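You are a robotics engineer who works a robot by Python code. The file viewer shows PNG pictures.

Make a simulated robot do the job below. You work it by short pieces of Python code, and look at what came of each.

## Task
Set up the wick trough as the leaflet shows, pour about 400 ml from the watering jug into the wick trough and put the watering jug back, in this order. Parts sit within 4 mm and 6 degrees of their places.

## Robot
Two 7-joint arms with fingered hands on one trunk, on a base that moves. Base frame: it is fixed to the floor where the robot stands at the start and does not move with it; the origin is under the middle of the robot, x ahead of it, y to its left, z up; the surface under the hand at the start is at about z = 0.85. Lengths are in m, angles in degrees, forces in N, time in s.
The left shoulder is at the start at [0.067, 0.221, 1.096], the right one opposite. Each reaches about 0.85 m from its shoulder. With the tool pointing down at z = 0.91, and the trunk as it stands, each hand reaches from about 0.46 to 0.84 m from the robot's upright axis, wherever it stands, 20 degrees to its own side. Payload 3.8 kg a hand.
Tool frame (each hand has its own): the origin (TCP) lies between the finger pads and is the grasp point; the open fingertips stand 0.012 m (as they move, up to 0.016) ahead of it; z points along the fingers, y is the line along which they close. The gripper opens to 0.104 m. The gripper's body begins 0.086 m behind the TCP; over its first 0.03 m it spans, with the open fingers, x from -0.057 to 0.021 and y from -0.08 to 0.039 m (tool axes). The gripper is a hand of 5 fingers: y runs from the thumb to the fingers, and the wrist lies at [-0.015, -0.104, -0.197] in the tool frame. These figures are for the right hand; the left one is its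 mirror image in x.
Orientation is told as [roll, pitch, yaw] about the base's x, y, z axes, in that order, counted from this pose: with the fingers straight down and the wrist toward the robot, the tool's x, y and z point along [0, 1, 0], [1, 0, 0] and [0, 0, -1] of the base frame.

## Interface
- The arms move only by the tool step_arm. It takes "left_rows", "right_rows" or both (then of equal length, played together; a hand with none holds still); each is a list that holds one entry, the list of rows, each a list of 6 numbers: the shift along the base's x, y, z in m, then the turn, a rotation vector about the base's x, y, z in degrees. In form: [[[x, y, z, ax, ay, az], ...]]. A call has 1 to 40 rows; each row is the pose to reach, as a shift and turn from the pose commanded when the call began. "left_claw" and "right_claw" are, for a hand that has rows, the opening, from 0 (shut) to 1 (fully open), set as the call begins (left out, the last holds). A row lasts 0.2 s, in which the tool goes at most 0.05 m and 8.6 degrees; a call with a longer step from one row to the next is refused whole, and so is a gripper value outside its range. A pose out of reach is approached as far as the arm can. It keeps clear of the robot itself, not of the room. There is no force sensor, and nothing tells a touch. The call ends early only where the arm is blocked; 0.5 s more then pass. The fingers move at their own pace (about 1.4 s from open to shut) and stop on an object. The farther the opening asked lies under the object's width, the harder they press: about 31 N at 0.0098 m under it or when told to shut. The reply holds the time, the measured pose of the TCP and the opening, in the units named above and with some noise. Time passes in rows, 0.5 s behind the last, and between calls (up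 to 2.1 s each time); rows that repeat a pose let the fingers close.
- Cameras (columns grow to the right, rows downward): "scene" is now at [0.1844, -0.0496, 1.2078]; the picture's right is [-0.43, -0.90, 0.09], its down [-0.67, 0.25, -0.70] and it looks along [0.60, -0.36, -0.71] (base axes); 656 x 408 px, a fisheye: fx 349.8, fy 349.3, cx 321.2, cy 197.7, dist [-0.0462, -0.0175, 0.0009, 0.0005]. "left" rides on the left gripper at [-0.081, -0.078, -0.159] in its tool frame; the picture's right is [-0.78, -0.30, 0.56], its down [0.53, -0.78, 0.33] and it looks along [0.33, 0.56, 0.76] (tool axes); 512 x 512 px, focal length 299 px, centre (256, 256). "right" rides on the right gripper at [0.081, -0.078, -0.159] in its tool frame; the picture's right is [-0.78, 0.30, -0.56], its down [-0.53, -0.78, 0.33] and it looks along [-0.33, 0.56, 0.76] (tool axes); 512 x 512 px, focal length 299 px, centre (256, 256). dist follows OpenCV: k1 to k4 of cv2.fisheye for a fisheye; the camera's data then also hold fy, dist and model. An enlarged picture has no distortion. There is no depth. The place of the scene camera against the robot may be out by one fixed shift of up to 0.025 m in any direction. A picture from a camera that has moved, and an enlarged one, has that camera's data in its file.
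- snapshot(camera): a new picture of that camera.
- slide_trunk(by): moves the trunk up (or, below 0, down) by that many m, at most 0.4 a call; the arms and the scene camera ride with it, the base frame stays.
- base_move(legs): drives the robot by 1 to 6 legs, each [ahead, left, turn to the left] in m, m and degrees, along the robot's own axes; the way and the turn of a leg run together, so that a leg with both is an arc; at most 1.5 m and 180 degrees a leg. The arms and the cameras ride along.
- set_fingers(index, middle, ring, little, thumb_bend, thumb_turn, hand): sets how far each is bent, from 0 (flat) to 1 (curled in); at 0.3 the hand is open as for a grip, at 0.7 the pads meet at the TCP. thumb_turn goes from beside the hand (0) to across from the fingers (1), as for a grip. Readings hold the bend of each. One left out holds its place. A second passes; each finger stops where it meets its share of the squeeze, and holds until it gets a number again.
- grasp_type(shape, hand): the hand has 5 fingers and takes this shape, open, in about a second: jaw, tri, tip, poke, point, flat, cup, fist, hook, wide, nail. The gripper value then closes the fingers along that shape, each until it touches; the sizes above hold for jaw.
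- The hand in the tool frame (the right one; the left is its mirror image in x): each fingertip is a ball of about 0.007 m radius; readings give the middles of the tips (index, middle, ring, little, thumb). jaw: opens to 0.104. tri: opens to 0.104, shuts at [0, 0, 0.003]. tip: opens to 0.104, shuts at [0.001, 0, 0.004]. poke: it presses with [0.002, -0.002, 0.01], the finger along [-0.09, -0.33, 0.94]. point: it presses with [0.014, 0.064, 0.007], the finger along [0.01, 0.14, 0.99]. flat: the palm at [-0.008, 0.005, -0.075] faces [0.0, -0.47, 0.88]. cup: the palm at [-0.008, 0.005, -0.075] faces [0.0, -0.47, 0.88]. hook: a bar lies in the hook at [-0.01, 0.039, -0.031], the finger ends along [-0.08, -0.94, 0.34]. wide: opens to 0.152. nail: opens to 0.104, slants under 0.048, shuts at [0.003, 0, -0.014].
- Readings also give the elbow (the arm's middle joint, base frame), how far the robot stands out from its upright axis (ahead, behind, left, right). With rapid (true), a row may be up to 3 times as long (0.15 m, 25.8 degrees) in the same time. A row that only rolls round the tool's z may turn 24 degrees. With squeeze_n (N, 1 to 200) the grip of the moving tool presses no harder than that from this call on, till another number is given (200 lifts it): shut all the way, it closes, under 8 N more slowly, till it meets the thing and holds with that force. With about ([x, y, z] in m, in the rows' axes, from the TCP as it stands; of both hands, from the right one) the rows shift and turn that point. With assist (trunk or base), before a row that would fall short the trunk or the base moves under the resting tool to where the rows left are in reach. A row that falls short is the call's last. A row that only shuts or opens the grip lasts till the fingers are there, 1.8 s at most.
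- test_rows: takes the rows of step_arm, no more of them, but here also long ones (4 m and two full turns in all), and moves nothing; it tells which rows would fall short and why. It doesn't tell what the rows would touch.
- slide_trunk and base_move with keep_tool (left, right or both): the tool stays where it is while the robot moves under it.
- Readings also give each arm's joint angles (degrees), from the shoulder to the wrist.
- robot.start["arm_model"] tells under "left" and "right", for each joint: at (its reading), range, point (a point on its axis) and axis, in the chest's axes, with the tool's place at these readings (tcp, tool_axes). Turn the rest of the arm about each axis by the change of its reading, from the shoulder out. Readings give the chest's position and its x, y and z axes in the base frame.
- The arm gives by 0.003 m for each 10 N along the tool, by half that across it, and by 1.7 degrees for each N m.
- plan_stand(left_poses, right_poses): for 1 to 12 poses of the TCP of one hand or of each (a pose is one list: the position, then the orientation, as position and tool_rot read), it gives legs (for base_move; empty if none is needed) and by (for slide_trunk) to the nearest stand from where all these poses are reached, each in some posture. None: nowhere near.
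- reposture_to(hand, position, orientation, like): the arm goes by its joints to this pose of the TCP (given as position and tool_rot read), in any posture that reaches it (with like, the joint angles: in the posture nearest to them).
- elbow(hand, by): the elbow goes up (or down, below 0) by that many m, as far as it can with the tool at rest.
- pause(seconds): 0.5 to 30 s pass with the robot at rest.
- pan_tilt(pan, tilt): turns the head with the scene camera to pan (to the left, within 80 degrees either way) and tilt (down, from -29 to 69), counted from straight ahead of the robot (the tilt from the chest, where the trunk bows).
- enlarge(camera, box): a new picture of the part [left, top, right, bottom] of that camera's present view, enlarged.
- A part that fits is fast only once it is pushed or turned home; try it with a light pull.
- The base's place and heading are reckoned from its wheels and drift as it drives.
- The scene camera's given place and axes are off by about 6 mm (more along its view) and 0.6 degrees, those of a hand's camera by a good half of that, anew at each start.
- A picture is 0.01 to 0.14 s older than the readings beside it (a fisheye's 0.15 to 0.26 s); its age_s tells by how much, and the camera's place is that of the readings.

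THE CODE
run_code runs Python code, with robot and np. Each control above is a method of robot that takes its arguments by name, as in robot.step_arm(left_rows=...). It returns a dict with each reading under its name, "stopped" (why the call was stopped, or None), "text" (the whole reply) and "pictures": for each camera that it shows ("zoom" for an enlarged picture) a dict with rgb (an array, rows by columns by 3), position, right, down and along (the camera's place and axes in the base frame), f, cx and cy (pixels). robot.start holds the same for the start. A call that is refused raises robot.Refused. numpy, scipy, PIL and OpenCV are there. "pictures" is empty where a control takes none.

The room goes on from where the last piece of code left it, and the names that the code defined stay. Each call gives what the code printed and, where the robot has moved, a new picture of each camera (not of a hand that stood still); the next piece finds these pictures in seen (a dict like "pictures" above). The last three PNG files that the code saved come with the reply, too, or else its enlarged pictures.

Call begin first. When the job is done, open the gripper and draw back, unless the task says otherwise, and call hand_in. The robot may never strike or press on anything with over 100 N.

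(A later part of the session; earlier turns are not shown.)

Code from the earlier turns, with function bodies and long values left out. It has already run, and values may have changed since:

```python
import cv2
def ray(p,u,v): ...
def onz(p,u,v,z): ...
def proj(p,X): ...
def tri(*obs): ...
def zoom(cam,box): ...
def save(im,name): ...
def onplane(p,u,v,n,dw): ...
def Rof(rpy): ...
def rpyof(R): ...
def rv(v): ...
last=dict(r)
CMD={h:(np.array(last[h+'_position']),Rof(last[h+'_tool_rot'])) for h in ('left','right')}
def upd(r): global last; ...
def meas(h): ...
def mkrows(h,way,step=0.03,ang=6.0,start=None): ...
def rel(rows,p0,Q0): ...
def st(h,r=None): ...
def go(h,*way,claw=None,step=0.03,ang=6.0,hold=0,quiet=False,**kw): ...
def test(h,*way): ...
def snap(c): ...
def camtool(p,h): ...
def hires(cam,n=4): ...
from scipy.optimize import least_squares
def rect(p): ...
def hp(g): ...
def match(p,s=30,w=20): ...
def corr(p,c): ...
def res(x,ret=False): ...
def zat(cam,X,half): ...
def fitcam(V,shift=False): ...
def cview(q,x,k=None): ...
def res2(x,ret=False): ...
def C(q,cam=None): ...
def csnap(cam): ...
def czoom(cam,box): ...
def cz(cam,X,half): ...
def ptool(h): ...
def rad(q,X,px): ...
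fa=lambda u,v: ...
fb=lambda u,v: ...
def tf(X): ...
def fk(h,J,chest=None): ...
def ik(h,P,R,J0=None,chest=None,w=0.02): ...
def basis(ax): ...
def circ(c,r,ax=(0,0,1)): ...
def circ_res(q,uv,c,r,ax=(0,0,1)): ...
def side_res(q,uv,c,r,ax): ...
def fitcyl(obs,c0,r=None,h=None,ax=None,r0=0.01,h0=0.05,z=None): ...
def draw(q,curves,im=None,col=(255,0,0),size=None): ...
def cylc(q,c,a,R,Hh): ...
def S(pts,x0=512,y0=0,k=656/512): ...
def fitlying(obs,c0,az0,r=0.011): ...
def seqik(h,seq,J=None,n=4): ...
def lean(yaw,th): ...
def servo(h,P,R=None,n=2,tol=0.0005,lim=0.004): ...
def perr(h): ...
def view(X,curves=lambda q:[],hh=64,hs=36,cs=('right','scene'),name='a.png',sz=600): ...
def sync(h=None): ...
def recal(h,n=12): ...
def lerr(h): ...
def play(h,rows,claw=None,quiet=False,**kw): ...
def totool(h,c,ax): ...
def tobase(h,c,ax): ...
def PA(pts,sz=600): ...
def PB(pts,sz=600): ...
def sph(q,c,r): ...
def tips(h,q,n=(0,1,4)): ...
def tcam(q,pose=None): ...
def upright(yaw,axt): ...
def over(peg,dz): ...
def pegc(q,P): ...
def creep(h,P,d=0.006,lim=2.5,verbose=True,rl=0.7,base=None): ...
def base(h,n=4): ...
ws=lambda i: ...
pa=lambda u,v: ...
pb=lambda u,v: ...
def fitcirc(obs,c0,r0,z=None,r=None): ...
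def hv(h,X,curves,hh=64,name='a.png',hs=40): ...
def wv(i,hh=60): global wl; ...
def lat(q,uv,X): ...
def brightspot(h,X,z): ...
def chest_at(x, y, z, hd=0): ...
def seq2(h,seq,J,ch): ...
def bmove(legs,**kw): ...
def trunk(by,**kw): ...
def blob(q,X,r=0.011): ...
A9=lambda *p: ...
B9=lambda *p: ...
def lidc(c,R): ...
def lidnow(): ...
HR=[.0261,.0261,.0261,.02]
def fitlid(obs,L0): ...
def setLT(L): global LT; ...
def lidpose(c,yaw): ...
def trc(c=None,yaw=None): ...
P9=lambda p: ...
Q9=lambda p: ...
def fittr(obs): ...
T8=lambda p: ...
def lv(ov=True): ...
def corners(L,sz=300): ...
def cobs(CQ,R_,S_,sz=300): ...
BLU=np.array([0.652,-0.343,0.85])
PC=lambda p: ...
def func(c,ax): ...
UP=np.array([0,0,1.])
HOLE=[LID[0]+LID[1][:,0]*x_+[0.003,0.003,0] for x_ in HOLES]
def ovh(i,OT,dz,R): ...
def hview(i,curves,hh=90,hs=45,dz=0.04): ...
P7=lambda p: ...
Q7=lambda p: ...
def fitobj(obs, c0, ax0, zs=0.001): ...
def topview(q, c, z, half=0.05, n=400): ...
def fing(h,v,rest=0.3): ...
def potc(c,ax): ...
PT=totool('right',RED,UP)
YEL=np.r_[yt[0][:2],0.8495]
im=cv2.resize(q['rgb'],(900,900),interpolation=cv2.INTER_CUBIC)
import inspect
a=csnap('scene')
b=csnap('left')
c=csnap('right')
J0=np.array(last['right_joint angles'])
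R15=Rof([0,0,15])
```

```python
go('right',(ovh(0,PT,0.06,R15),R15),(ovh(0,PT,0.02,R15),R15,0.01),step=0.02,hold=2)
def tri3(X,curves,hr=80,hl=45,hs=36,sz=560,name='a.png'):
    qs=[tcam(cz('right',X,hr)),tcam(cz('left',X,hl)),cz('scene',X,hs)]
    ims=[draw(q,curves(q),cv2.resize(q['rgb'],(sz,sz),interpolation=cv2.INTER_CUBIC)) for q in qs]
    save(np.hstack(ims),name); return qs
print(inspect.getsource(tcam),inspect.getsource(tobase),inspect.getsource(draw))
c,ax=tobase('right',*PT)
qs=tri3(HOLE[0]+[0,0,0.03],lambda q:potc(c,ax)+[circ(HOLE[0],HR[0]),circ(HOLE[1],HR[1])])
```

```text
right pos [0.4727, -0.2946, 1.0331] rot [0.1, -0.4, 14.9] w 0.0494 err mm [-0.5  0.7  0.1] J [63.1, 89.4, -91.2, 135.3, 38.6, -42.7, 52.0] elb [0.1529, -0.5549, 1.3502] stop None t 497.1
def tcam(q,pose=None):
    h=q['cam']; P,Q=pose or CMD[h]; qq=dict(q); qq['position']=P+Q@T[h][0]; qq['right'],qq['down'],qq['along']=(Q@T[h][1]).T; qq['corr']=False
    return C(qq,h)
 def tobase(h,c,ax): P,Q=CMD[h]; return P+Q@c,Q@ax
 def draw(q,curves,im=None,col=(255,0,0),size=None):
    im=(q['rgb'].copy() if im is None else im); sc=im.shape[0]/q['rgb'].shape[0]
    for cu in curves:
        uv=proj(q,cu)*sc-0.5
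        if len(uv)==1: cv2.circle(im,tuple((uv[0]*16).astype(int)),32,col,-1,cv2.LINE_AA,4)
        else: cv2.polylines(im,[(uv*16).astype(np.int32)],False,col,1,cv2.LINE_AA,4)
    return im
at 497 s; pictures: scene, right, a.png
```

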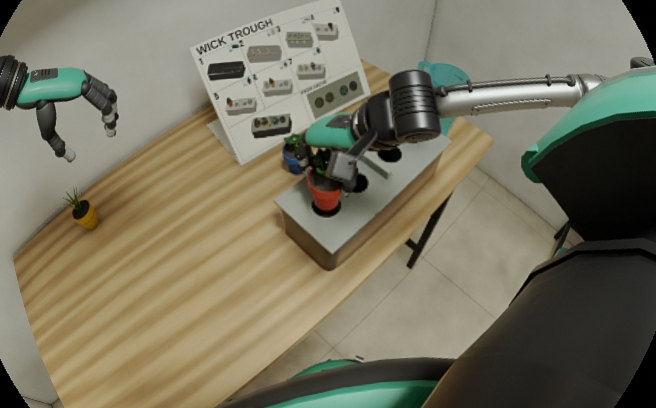

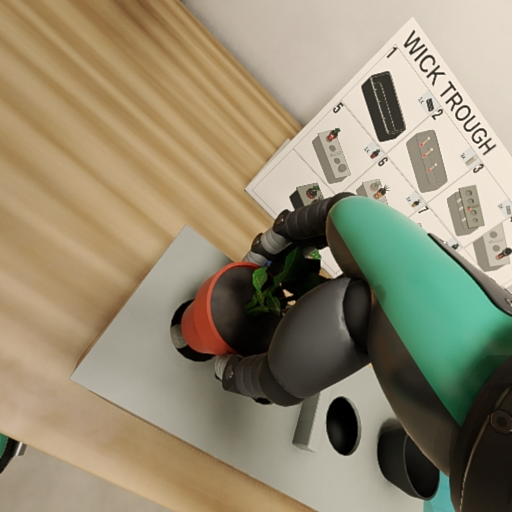

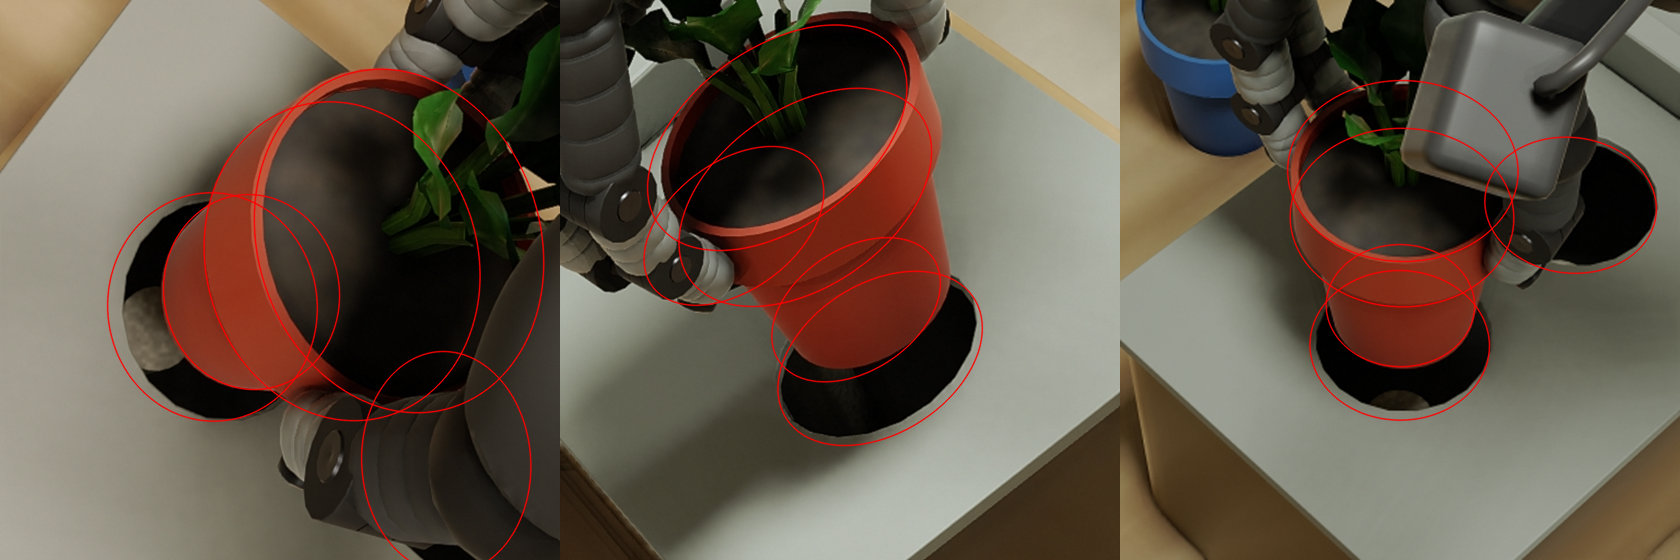

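```python
from scipy.ndimage import map_coordinates
def edgepts(q,c,r,dr=0.005,n=72,thr=None):
    # dark inside / light grey outside
    im=q['rgb'].astype(float); g=im.min(2); sat=im.max(2)-g; out=[]
    for a in np.linspace(0,2*np.pi,n,endpoint=False):
        rr=np.linspace(r-dr,r+dr,81); X=c+np.c_[rr*np.cos(a),rr*np.sin(a),0*rr]; uv=proj(q,X)-0.5
        if uv.min()<1 or uv.max()>im.shape[0]-2: continue
        v=map_coordinates(g,uv[:,::-1].T,order=1); s=map_coordinates(sat,uv[:,::-1].T,order=1)
        if v[-10:].mean()<70 or v[:8].mean()>0.45*v[-10:].mean() or s.max()>32 or v[-10:].std()>5: continue
        t=(v[-10:].mean()+v[:8].mean())/2; k=np.where(v<t)[0][-1]
        if k<79: out.append(uv[k]+0.5+(uv[k+1]-uv[k])*(t-v[k])/(v[k+1]-v[k]))
    return out
for q in qs:
    for i in range(4 if q is qs[0] else 2):
        p=edgepts(q,HOLE[i],HR[i])
        if len(p)>10:
            X=np.array([onz(q,*uv,0.9545) if False else onz(q,uv,0.9545) for uv in p])
            s=least_squares(lambda x:np.hypot(X[:,0]-x[0],X[:,1]-x[1])-x[2],np.r_[HOLE[i][:2],0.026],loss='soft_l1',f_scale=0.0003)
            s2=least_squares(lambda x:np.hypot(X[:,0]-x[0],X[:,1]-x[1])-0.0255,HOLE[i][:2],loss='soft_l1',f_scale=0.0003)
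            print(q['cam'],i,len(p),((s.x[:2]-HOLE[i][:2])*1000).round(1),s.x[2].round(4),((s2.x-HOLE[i][:2])*1000).round(1))
a=tcam(csnap('right')); im=cv2.resize(a['rgb'],(1024,1024),interpolation=cv2.INTER_CUBIC)
save(draw(a,[circ(HOLE[i],HR[i]) for i in range(3)]+[circ(HOLE[3]+[0,0,0.036],0.03)],im),'a.png')
```

```text
Traceback (most recent call last):
  File "code125", line 17, in <module>
    X=np.array([onz(q,*uv,0.9545) if False else onz(q,uv,0.9545) for uv in p])
                                                ~~~^^^^^^^^^^^^^
TypeError: onz() missing 1 required positional argument: 'z'
at 497 s; pictures: none, as the robot has not moved
```

```python
def holefit(qs,idx,rr=0.0255):
    out={}
    for q in qs:
        for i in idx:
            p=edgepts(q,HOLE[i],HR[i])
            if len(p)>10:
                X=np.array([onz(q,*uv,0.9545) for uv in p])
                s=least_squares(lambda x:np.hypot(X[:,0]-x[0],X[:,1]-x[1])-x[2],np.r_[HOLE[i][:2],0.026],loss='soft_l1',f_scale=0.0003)
                s2=least_squares(lambda x:np.hypot(X[:,0]-x[0],X[:,1]-x[1])-rr,HOLE[i][:2],loss='soft_l1',f_scale=0.0003)
                print(q['cam'],i,len(p),((s.x[:2]-HOLE[i][:2])*1000).round(1),s.x[2].round(4),((s2.x-HOLE[i][:2])*1000).round(1)); out[q['cam'],i]=s2.x
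    return out
holefit(qs,[0,1])
a=tcam(csnap('right')); holefit([a],[0,2]); im=cv2.resize(a['rgb'],(1024,1024),interpolation=cv2.INTER_CUBIC)
save(draw(a,[circ(HOLE[i],HR[i]) for i in range(3)]+[circ(HOLE[3]+[0,0,0.036],0.03)],im),'a.png')
```

```text
right 0 29 [ 1.7 -2.4] 0.0256 [ 1.6 -2.3]
left 0 29 [ 0.1 -3.2] 0.026 [-0.2 -2.7]
scene 0 36 [ 1.6 -2.4] 0.0258 [ 1.4 -2.2]
scene 1 32 [ 2.1 -0.6] 0.0267 [ 1.3 -1.8]
right 0 28 [ 1.9 -2.5] 0.0255 [ 1.8 -2.4]
right 2 72 [ 1.2 -1.4] 0.0246 [ 1.8 -1.8]
at 497 s; pictures: a.png
```

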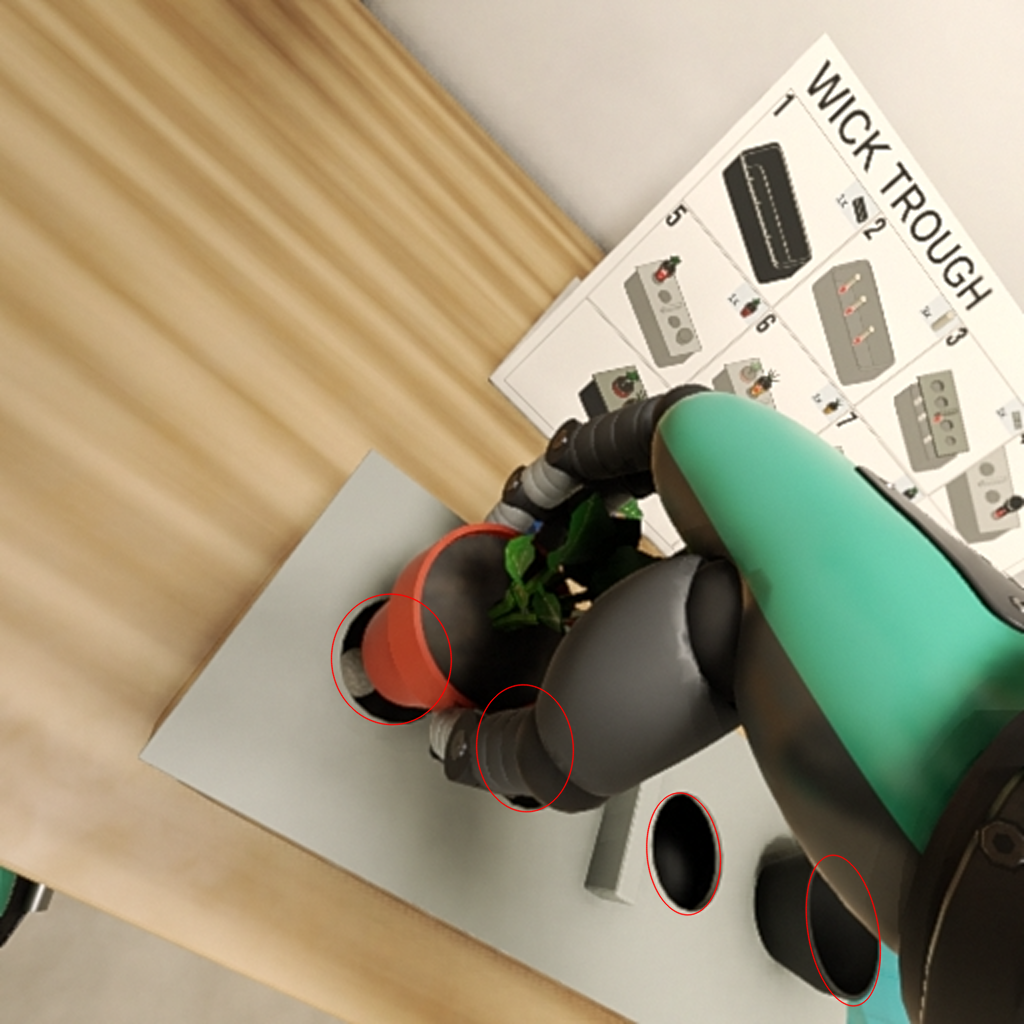

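```python
HOLE=[h+np.array([0.0015,-0.0022,0]) for h in HOLE]
go('right',(ovh(0,PT,0.012,R15),R15),step=0.006,hold=2); go('right',(ovh(0,PT,0.008,R15),R15),step=0.006,hold=2,quiet=True); go('right',(ovh(0,PT,0.005,R15),R15),step=0.006,hold=2,quiet=True)
B=base('right',3)
ok=creep('right',ovh(0,PT,-0.033,R15),d=0.0065,base=B,rl=0.9)
c,ax=tobase('right',*PT)
qs=tri3(HOLE[0]+[0,0,0.01],lambda q:potc(c,ax)[1:])
```

```text
right pos [0.4748, -0.2981, 1.0253] rot [0.1, -0.4, 14.8] w 0.0494 err mm [ 0.1 -0.6  0.3] J [62.3, 88.8, -91.7, 134.0, 37.4, -41.7, 52.5] elb [0.1549, -0.5523, 1.349] stop None t 498.0
   [ 0.4747 -0.2975  1.0117] de [-0.4  0.1 -0.1] dr [0.11 0.11 0.08] w 0.0495
   [ 0.4747 -0.2975  1.0053] de [-0.5 -0.6 -0.2] dr [-0.06  0.12 -0.06] w 0.0495
   [ 0.4747 -0.2975  0.999 ] de [-0.2  0.8 -0.9] dr [ 0.09  0.04 -0.01] w 0.0495
   [ 0.4747 -0.2975  0.9927] de [ 0.6  0.6 -0.6] dr [0.01 0.03 0.07] w 0.0495
   [ 0.4747 -0.2975  0.9863] de [ 1.  -0.6 -0.7] dr [0.04 0.01 0.04] w 0.0495
   [ 0.4747 -0.2975  0.98  ] de [-0.3 -0.5  0.6] dr [0.04 0.07 0.06] w 0.0495
at 503 s; pictures: scene, right, a.png
```

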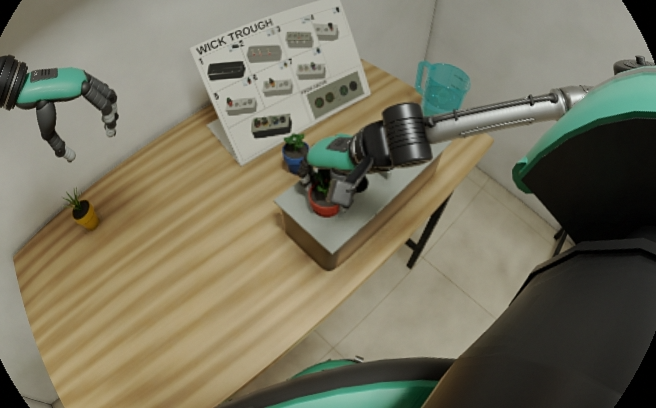

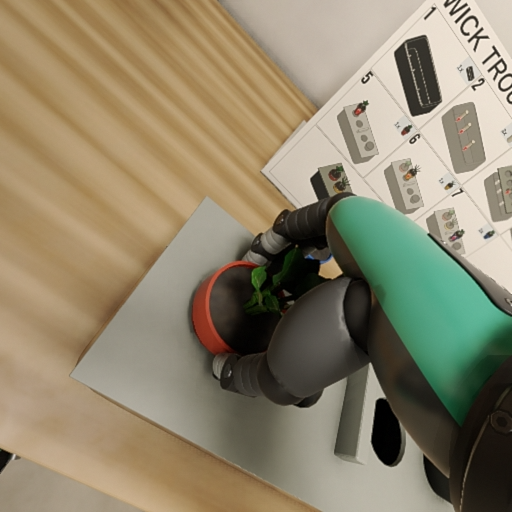

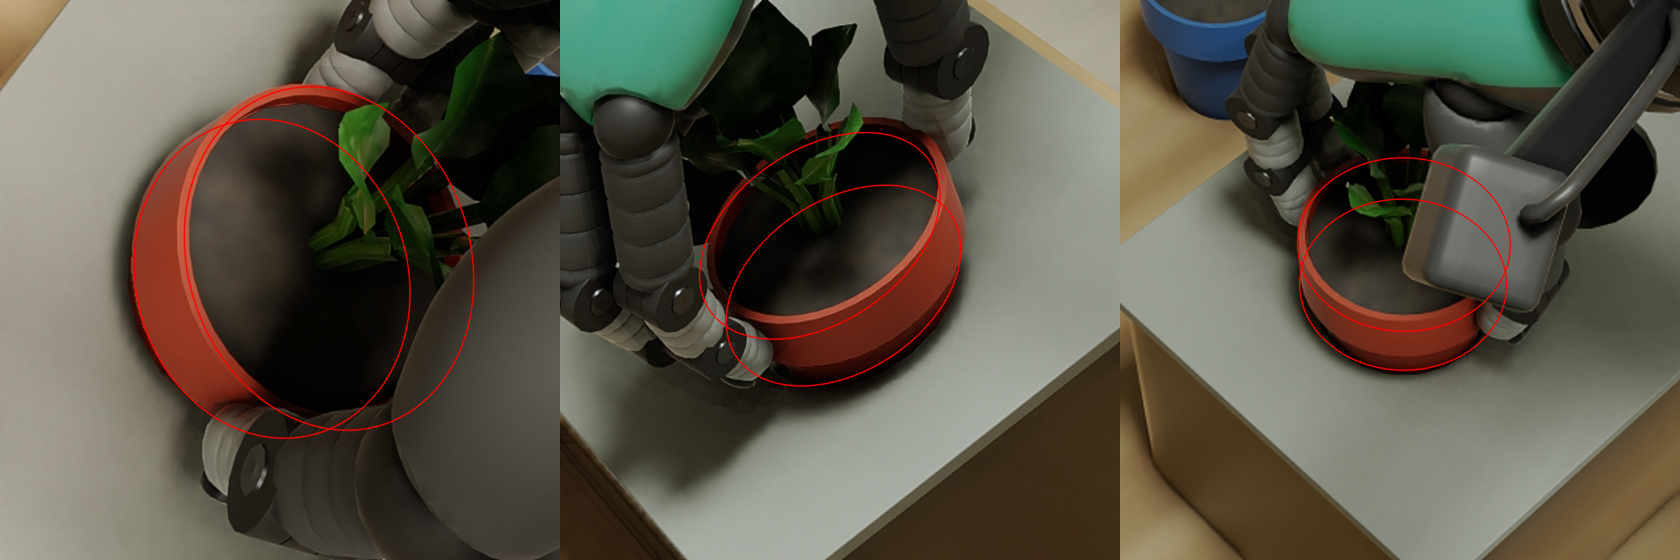

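```python
ok=creep('right',ovh(0,PT,-0.041,R15),d=0.002,base=B,rl=0.7,lim=2.0)
c,ax=tobase('right',*PT)
qs=tri3(HOLE[0]+[0,0,0.01],lambda q:potc(c,ax)[1:])
```

```text
[ 0.4747 -0.2975  0.978 ] de [-1.  -0.2  0.6] dr [-0.07  0.12  0.05] w 0.0495
   [ 0.4747 -0.2975  0.976 ] de [ 0.4 -0.5  0.7] dr [-0.01 -0.02 -0.  ] w 0.0495
   [ 0.4747 -0.2975  0.974 ] de [-0.6 -0.4  0.1] dr [0.08 0.08 0.07] w 0.0495
   [ 0.4747 -0.2975  0.972 ] de [-0.  -0.5 -0. ] dr [-0.01 -0.02 -0.06] w 0.0495
at 505 s; pictures: scene, right, a.png
```

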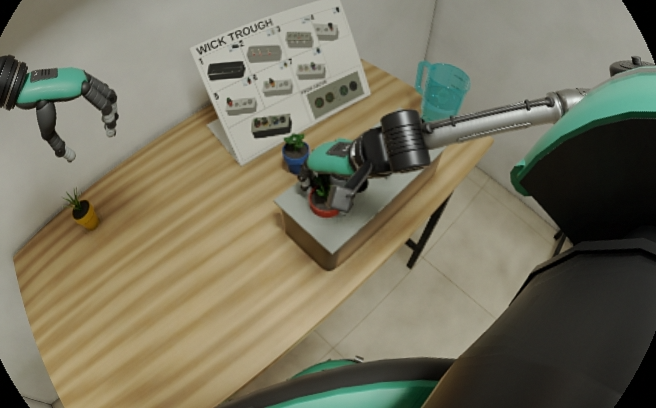

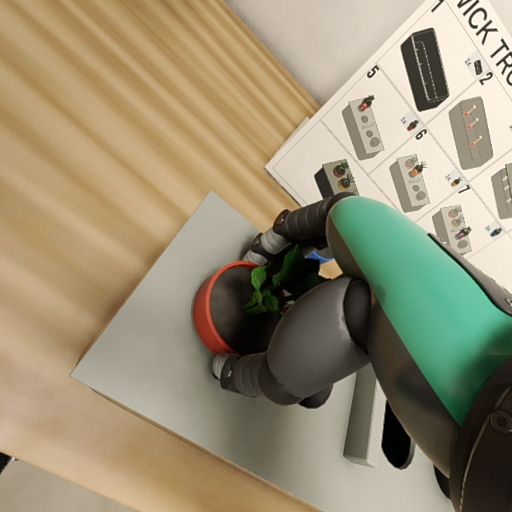

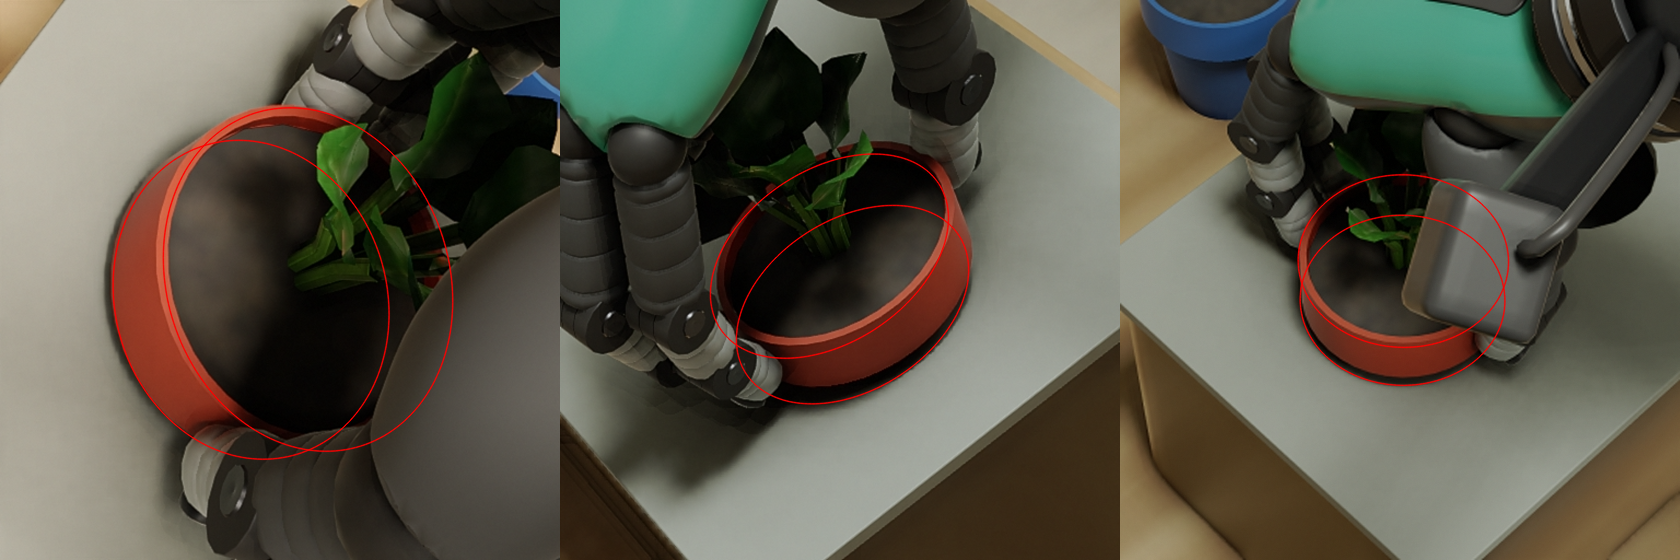

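```python
ok=creep('right',ovh(0,PT,-0.045,R15),d=0.0014,base=B,rl=0.6,lim=2.0)
c,ax=tobase('right',*PT)
qs=tri3(HOLE[0]+[0,0,0.01],lambda q:[])
```

```text
[ 0.4747 -0.2975  0.9707] de [-0.4  0.5  0.4] dr [0.03 0.07 0.01] w 0.0495
   [ 0.4747 -0.2975  0.9693] de [-0.9  1.   0.2] dr [ 0.04  0.05 -0.01] w 0.0495
   [ 0.4747 -0.2975  0.968 ] de [-0.9  0.4 -0.3] dr [-0.04  0.03 -0.1 ] w 0.0495
at 506 s; pictures: scene, right, a.png
```

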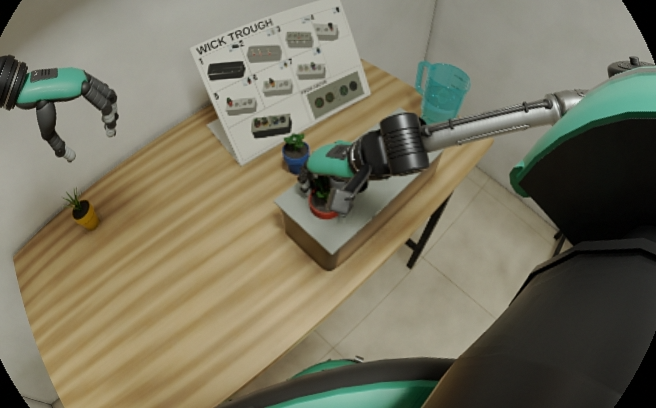

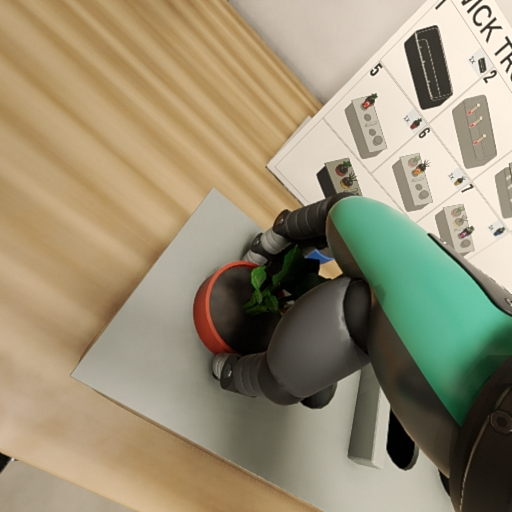

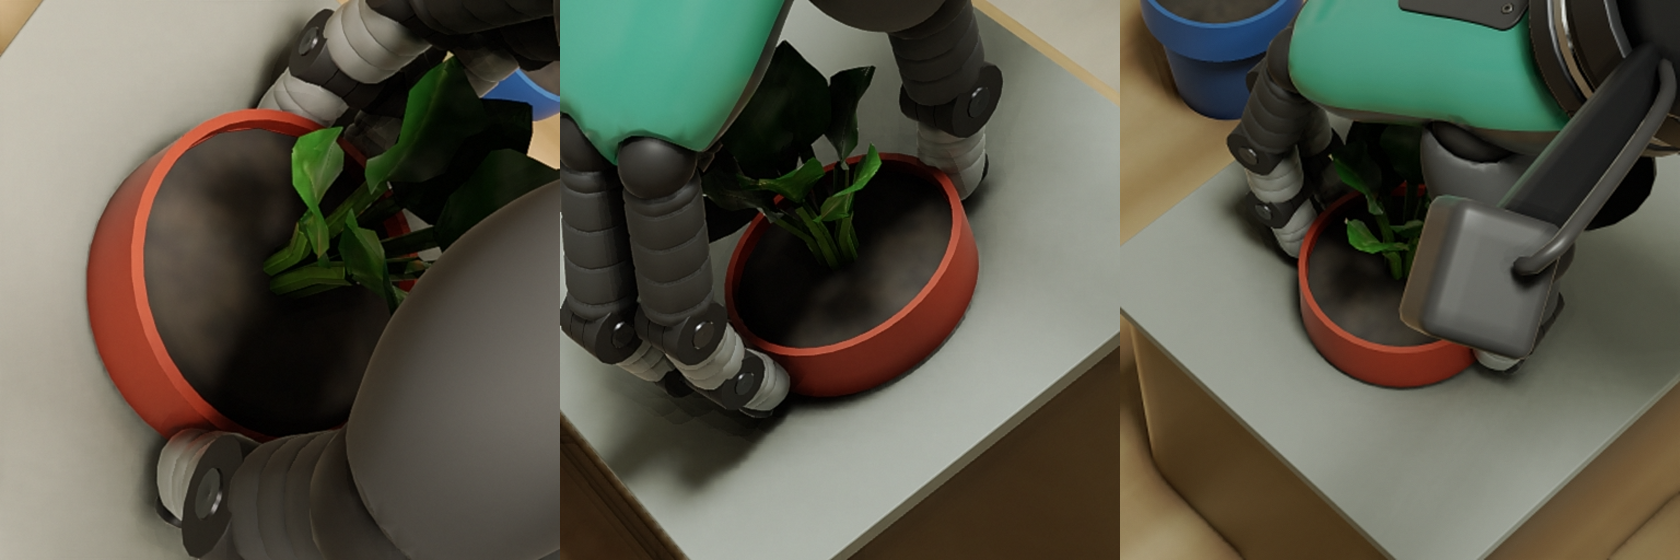

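```python
go('right',(CMD['right'][0]+[0,0,0.001],None),claw=0.85,hold=6)
q1=tri3(HOLE[0]+[0,0,0.02],lambda q:[],name='b.png')
P=CMD['right'][0].copy()
go('right',(P+[0.001,-0.004,0.02],None,0.005),(P+[0.002,-0.008,0.06],None,0.01),(P+[0.02,-0.03,0.13],None,0.02),hold=1)
c=HOLE[0]+[0,0,-0.042]
qs=tri3(HOLE[0]+[0,0,0.02],lambda q:potc(c,UP)[1:],hr=60)
```

```text
right pos [0.4757, -0.2977, 0.969] rot [0.1, -0.4, 14.9] w 0.0905 err mm [ 1.  -0.2  0. ] J [56.3, 83.3, -94.5, 127.5, 25.3, -37.4, 60.6] elb [0.1788, -0.5443, 1.3263] stop None t 508.2
right pos [0.496, -0.3282, 1.1005] rot [0.1, -0.4, 14.9] w 0.0905 err mm [ 1.3 -0.7  1.5] J [66.6, 94.7, -80.4, 133.6, 60.9, -46.0, 35.2] elb [0.1332, -0.5553, 1.3659] stop None t 511.4
at 511 s; pictures: scene, right, b.png, a.png
```

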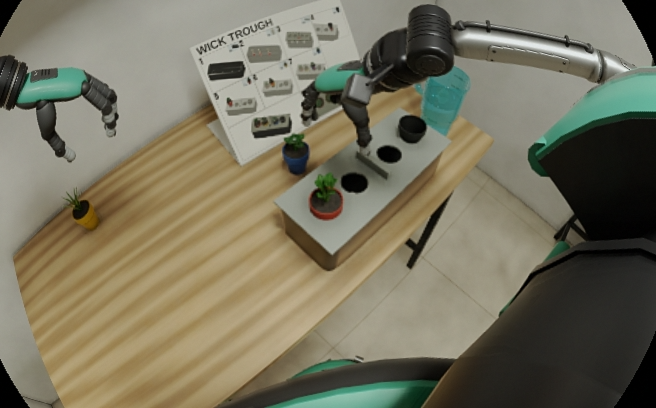

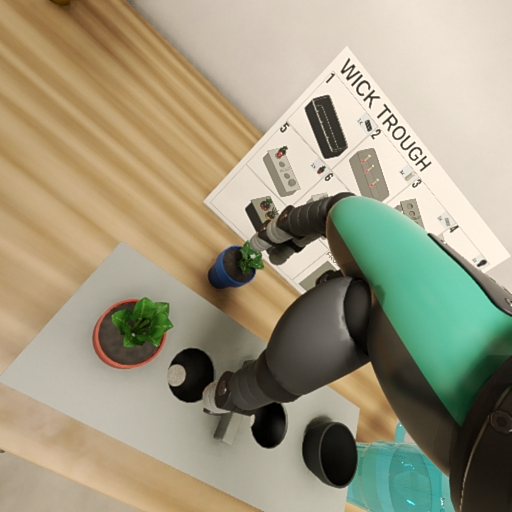

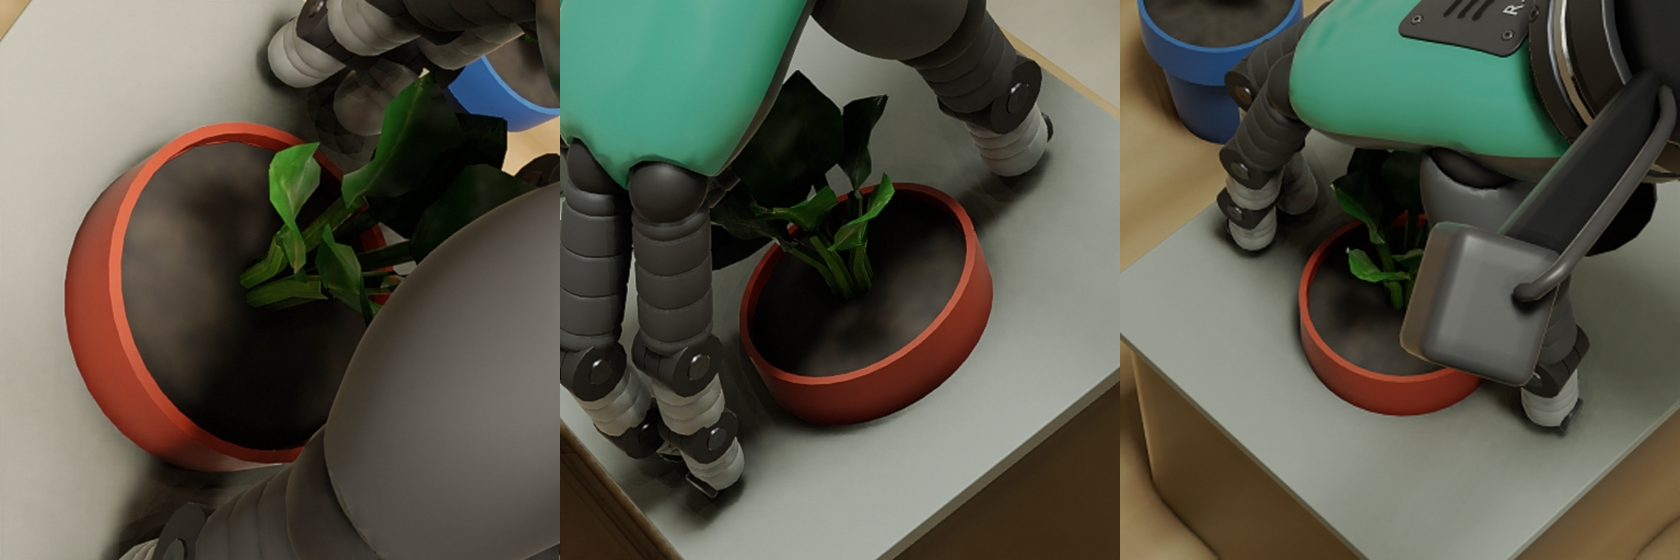

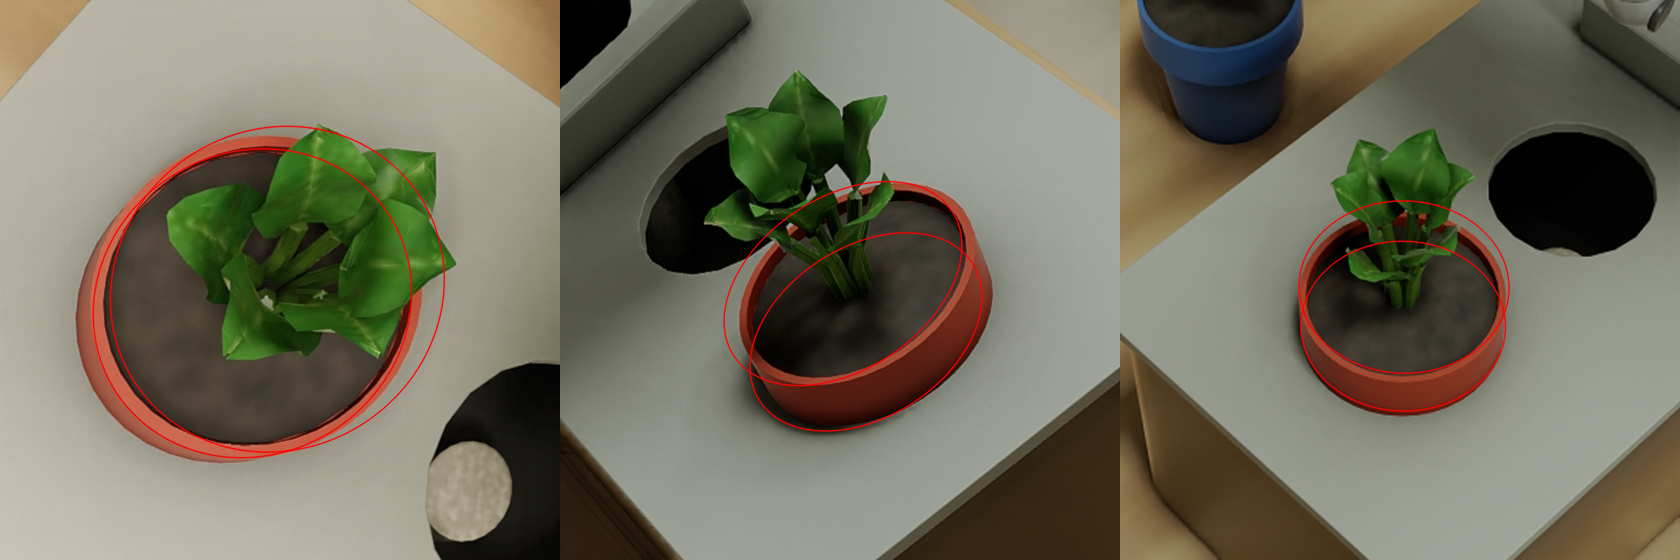

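```python
def colmask(im,col):
    r,g,b=[im[...,k].astype(float) for k in range(3)]
    if col=='red': return (r>1.75*g)&(r>1.9*b)&(r>35)
    if col=='yellow': return (r>2.9*b)&(g>2.2*b)&(r>1.05*g)&(r>45)
    if col=='blue': return (b>1.5*r)&(b>1.15*g)&(b>30)
from scipy.spatial import ConvexHull
def silfit(qs,col,c0,rr=0.0297,H=(0.0,0.018),free_r=True,show='a.png',ax0=None):
    # support-function fit of the collar's convex outline; c0 = centre of collar bottom
    dirs=np.c_[np.cos(np.arange(48)*np.pi/24),np.sin(np.arange(48)*np.pi/24)]; S=[]
    for q in qs:
        m=colmask(cv2.GaussianBlur(q['rgb'],(0,0),0.8),col).astype(np.uint8); m=cv2.morphologyEx(m,cv2.MORPH_OPEN,np.ones((2,2),np.uint8))
        uvc=proj(q,np.vstack([circ(c0+UP*H[0],rr*1.25),circ(c0+UP*H[1],rr*1.25)])); mm=np.zeros_like(m); cv2.fillConvexPoly(mm,cv2.convexHull(uvc.astype(np.int32)),1); m&=mm
        v,u=np.nonzero(m); S.append((np.c_[u,v]@dirs.T).max(0)+0.5*0)
    def model(x):
        a=np.array([x[3],x[4],1.]); a/=np.linalg.norm(a); c=c0+x[:3]
        return [circ(c+a*H[0],rr+x[5],a),circ(c+a*(H[1]+x[6]),rr+x[5]+x[7],a)]
    def f(x):
        M=np.vstack(model(x)); out=[]
        for q,s in zip(qs,S):
            e=((proj(q,M)@dirs.T).max(0)-s)*np.linalg.norm(c0-q['position'])/q['f']*1000; out.append(e)
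        return np.r_[np.concatenate(out),x[5]*300,x[6]*300,x[7]*300]
    s=least_squares(f,np.zeros(8),loss='cauchy',f_scale=0.3,x_scale=[.001,.001,.001,.02,.02,.001,.001,.001]); x=s.x
    print(col,'d mm',(x[:3]*1000).round(1),'tilt',np.degrees(x[3:5]).round(1),'dr,dh,dr2',(x[5:]*1000).round(1),'med res',np.median(abs(s.fun)).round(2))
    if show: save(np.hstack([draw(q,model(x),cv2.resize(q['rgb'],(560,560),interpolation=cv2.INTER_CUBIC),(0,255,255)) for q in qs]),show)
    return x
x=silfit(qs,'red',HOLE[0]); holefit(qs,[1])
a=tcam(csnap('right')); holefit([a],[1,2])
```

```text
red d mm [-2.6  2.   1.4] tilt [-1.  -1.5] dr,dh,dr2 [-0.5 -0.1 -0.3] med res 0.21
right 1 13 [-2.3  3.5] 0.0236 [-3.1  1.7]
left 1 22 [-2.6  0.7] 0.0257 [-2.2  0.6]
scene 1 48 [-1.   1.2] 0.0255 [-1.   1.2]
right 1 34 [-3.1  1.9] 0.0249 [-2.4  1.3]
right 2 29 [-3.1  2.2] 0.0244 [-1.9  2.8]
at 511 s; pictures: a.png
```

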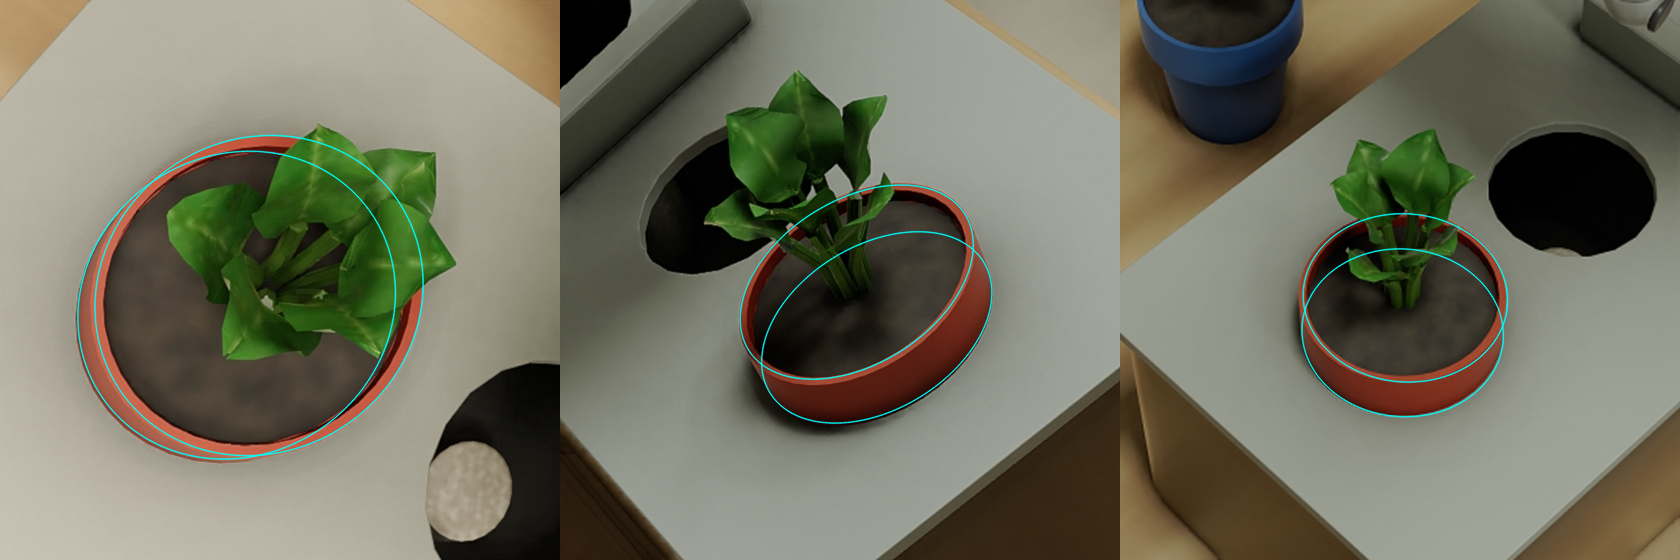

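```python
HOLE=[h+np.array([-0.0015,0.0012,0]) for h in HOLE]
go('right',((0.58,-0.36,1.16),[0,0,15]))
r=trunk(-0.16,keep_tool='both'); st('left'); st('right')
J0=np.array(last['left_joint angles']); ch=(np.array(last['chest position']),np.array(last['chest axes']))
seq2('left',[((0.6,0,1.2),[0,0,-85]),((0.7,0.2,1.1),lean(-4,-20)),(YEL+[0,0.03,0.15],lean(-4,-33)),(YEL+[0,0,0.058],lean(-4,-33)),(YEL+[0,0,0.10],lean(-4,-33)),((0.6,-0.03,0.95),lean(35,-33)),((0.6,-0.03,0.908),lean(35,-33)),((0.6,-0.03,0.908),lean(62,-33))],J0,ch)
J0=np.array(last['right_joint angles'])
for ps in (-30,0): seq2('right',[((0.58,-0.36,1.16),[0,0,15]),((0.6,-0.06,1.05),lean(ps,33)),((0.6,-0.03,0.908),lean(ps,33))],J0,ch)
```

```text
right pos [0.5813, -0.3612, 1.1594] rot [0.2, -0.3, 14.9] w 0.0905 err mm [ 1.3 -1.2 -0.6] J [71.8, 83.4, -72.7, 114.8, 76.1, -54.5, 19.9] elb [0.1867, -0.5472, 1.3586] stop None t 512.7
None [0.1083, -0.0393, 1.2082] [-0.278, 0.179]
left pos [0.6003, -0.0004, 1.2009] rot [0.1, 0.2, -84.9] w 0.0522 err mm [ 0.1 -0.4 -0.4] J [103.0, 33.5, -69.0, 83.7, 113.3, -83.8, -29.1] elb [0.4046, 0.3208, 1.2516] stop None t 515.8
right pos [0.5808, -0.3614, 1.1611] rot [0.1, -0.5, 15.0] w 0.0905 err mm [-0.2 -0.5 -0.5] J [88.1, 80.6, -56.3, 112.8, 88.5, -79.7, 17.7] elb [0.2207, -0.5432, 1.2134] stop None t 515.8
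    [0.6 0.  1.2] [  0.   0. -85.] [103.  33. -69.  83. 113. -84. -29.] 0 31.1 elb [0.4  0.32 1.25]
    [0.7 0.2 1.1] [-20.   0.  -4.] [ 94.  62. -78.  92.  89. -61.  34.] 0 37.4 elb [0.31 0.43 1.21]
    [0.806 0.194 1.   ] [-33.   0.  -4.] [ 81.  41. -71.  53. 104. -51.   8.] 0 50.9 elb [0.38 0.35 1.16]
    [0.806 0.164 0.908] [-33.   0.  -4.] [ 73.  35. -72.  48. 105. -42.   3.] 0 46.3 elb [0.39 0.33 1.12]
    [0.806 0.164 0.95 ] [-33.   0.  -4.] [ 77.  38. -73.  53. 103. -45.   8.] 0 50.9 elb [0.39 0.34 1.14]
    [ 0.6  -0.03  0.95] [-33.  -0.  35.] [ 60.  35. -75. 121.  16. -88. 123.] 0 23.1 elb [0.36 0.32 1.07]
    [ 0.6   -0.03   0.908] [-33.  -0.  35.] [ 57.  35. -78. 118.  12. -84. 125.] 0 26.2 elb [0.35 0.32 1.05]
    [ 0.6   -0.03   0.908] [-33.   0.  62.] [  65.   21.  -86.  108.   15. -108.  151.] 0 7.4 elb [0.39 0.26 1.07]
    [ 0.58 -0.36  1.16] [ 0.  0. 15.] [ 88.  80. -56. 113.  88. -80.  18.] 0 31.3 elb [ 0.22 -0.54  1.21]
    [ 0.6  -0.06  1.05] [ 33.   0. -30.] [ 76.  40. -71. 126.  35. -90. 118.] 0 14.8 elb [ 0.38 -0.43  1.13]
    [ 0.6   -0.03   0.908] [ 33.   0. -30.] [ 64.  35. -84. 117.  15. -79. 126.] 0 21.1 elb [ 0.37 -0.4   1.08]
    [ 0.58 -0.36  1.16] [ 0.  0. 15.] [ 88.  80. -56. 113.  88. -80.  18.] 0 31.3 elb [ 0.22 -0.54  1.21]
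    [ 0.6  -0.06  1.05] [33.  0.  0.] [ 74.  50. -67. 121.  55. -62.  83.] 0 21.2 elb [ 0.35 -0.47  1.14]
    [ 0.6   -0.03   0.908] [33.  0.  0.] [ 59.  44. -75. 114.  33. -51.  89.] 0 24.9 elb [ 0.34 -0.44  1.08]
at 516 s; pictures: scene, right
```

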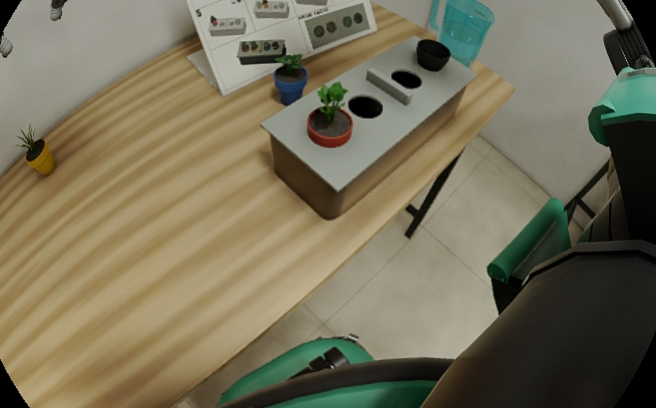

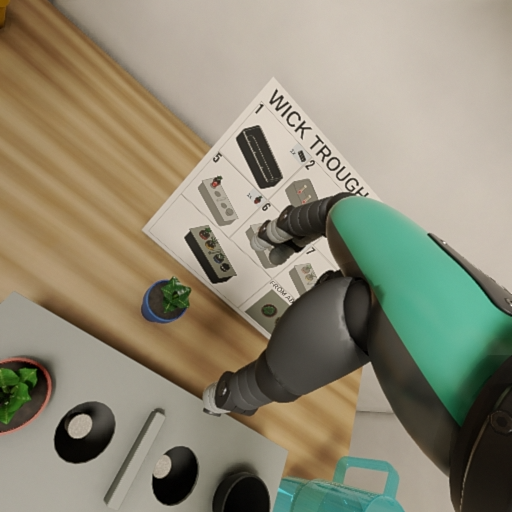

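```python
upd(robot.grasp_type(shape='tri',hand='left')); upd(robot.pan_tilt(pan=12,tilt=38))
RL=lean(-4,-33); APL=rv([0,0,-4])@np.array([0,np.sin(np.radians(20)),np.cos(np.radians(20))])
G=YEL+[0,0,0.057]
way=[((0.7,0.2,1.12),lean(-4,-20)),(G+APL*0.11,RL)]
r=test('left',*way)
if 'every row' in r['text']:
    go('left',*way,claw=0.95,hold=2,squeeze_n=12)
    a,b=hv('left',YEL+[0,0,0.05],lambda q:potc(YEL,UP),hh=70,hs=32)
    print(last['left_fingertips'])
```

```text
every row is in reach
left fingertips at the last pose, as now bent (base frame): [[0.866, 0.188, 1.011], [0.868, 0.202, 1.001], [0.806, 0.253, 1.041], [0.806, 0.267, 1.04], [0.75, 0.205, 1.006]]
left pos [0.8097, 0.2019, 1.0072] rot [-33.3, 0.1, -4.0] w 0.0951 err mm [ 0.8  0.6 -2.7] J [82.5, 40.5, -71.9, 51.1, 105.7, -52.0, 6.3] elb [0.3864, 0.3492, 1.1622] stop None t 522.9
[[-0.0086, 0.0548, 0.0041], [0.008, 0.0573, 0.0039], [0.0249, -0.0063, -0.0546], [0.0358, -0.0081, -0.0627], [-0.0003, -0.0568, 0.002]]
at 523 s; pictures: scene, left, a.png
```

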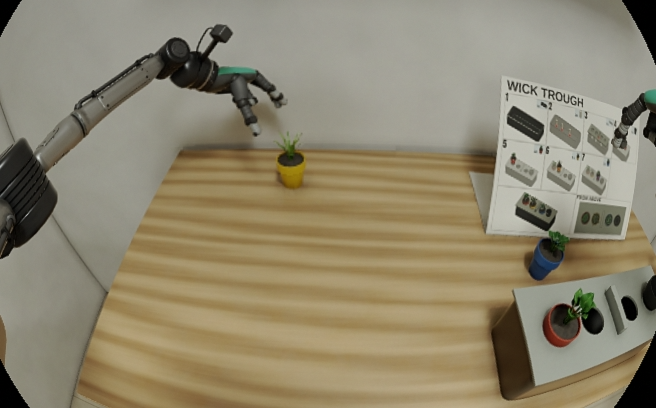

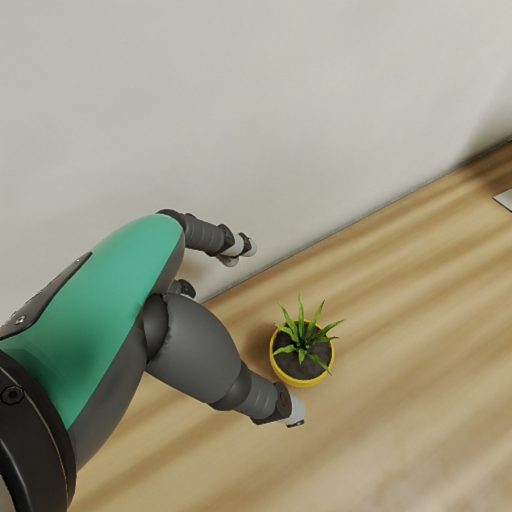

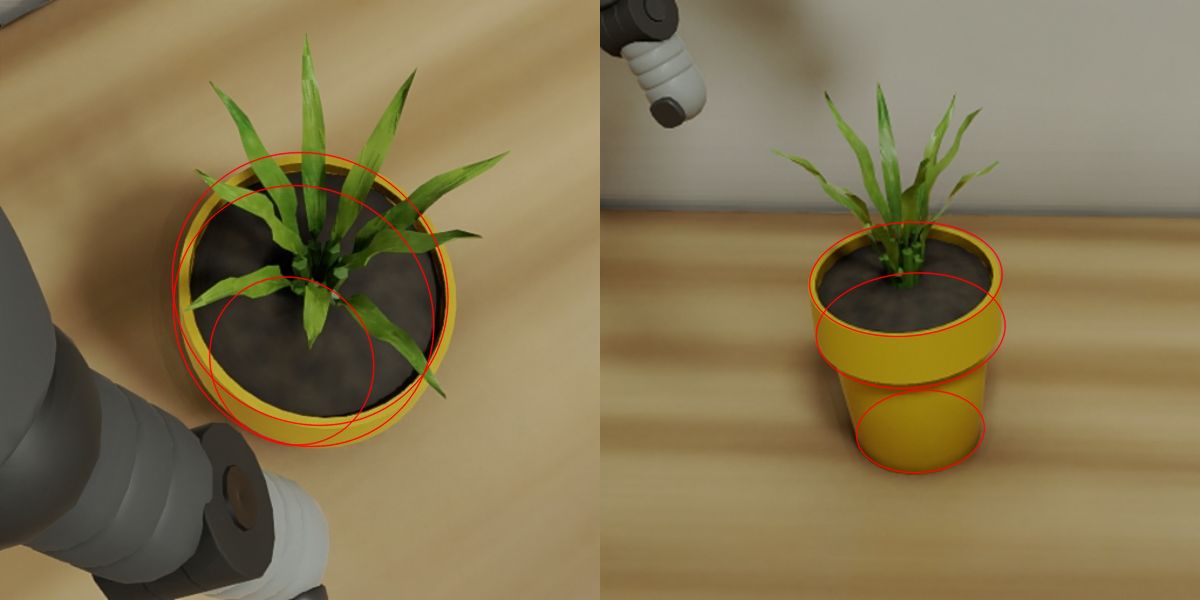

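```python
print(last['left_bend'])
YEL=YEL+[0.0,-0.001,0]; G=YEL+[0,0,0.058]
go('left',(G+APL*0.075,None),step=0.012,hold=2)
go('left',(G+APL*0.05,None),step=0.008,hold=2)
a,b=hv('left',YEL+[0,0,0.075],lambda q:potc(YEL,UP),hh=100,hs=45)
print(last['left_fingertips'],last['left_bend'])
```

```text
[0.32, 0.32, 0.95, 0.96, 0.35, 0.98]
left pos [0.8086, 0.188, 0.9761] rot [-33.1, 0.1, -3.9] w 0.0951 err mm [ 0.5 -0.4 -1.9] J [79.3, 39.5, -71.8, 51.7, 104.8, -48.7, 6.3] elb [0.3835, 0.3427, 1.1476] stop None t 523.9
left pos [0.8094, 0.1807, 0.9536] rot [-33.1, 0.1, -3.9] w 0.0951 err mm [ 1.9  0.8 -0.9] J [78.1, 38.7, -74.2, 51.3, 106.6, -45.7, 5.2] elb [0.3853, 0.3427, 1.1407] stop None t 525.2
[[-0.0086, 0.0548, 0.0041], [0.008, 0.0573, 0.0039], [0.0249, -0.0063, -0.0546], [0.0358, -0.0081, -0.0627], [-0.0003, -0.0568, 0.002]] [0.32, 0.32, 0.95, 0.96, 0.35, 0.98]
at 525 s; pictures: scene, left, a.png
```

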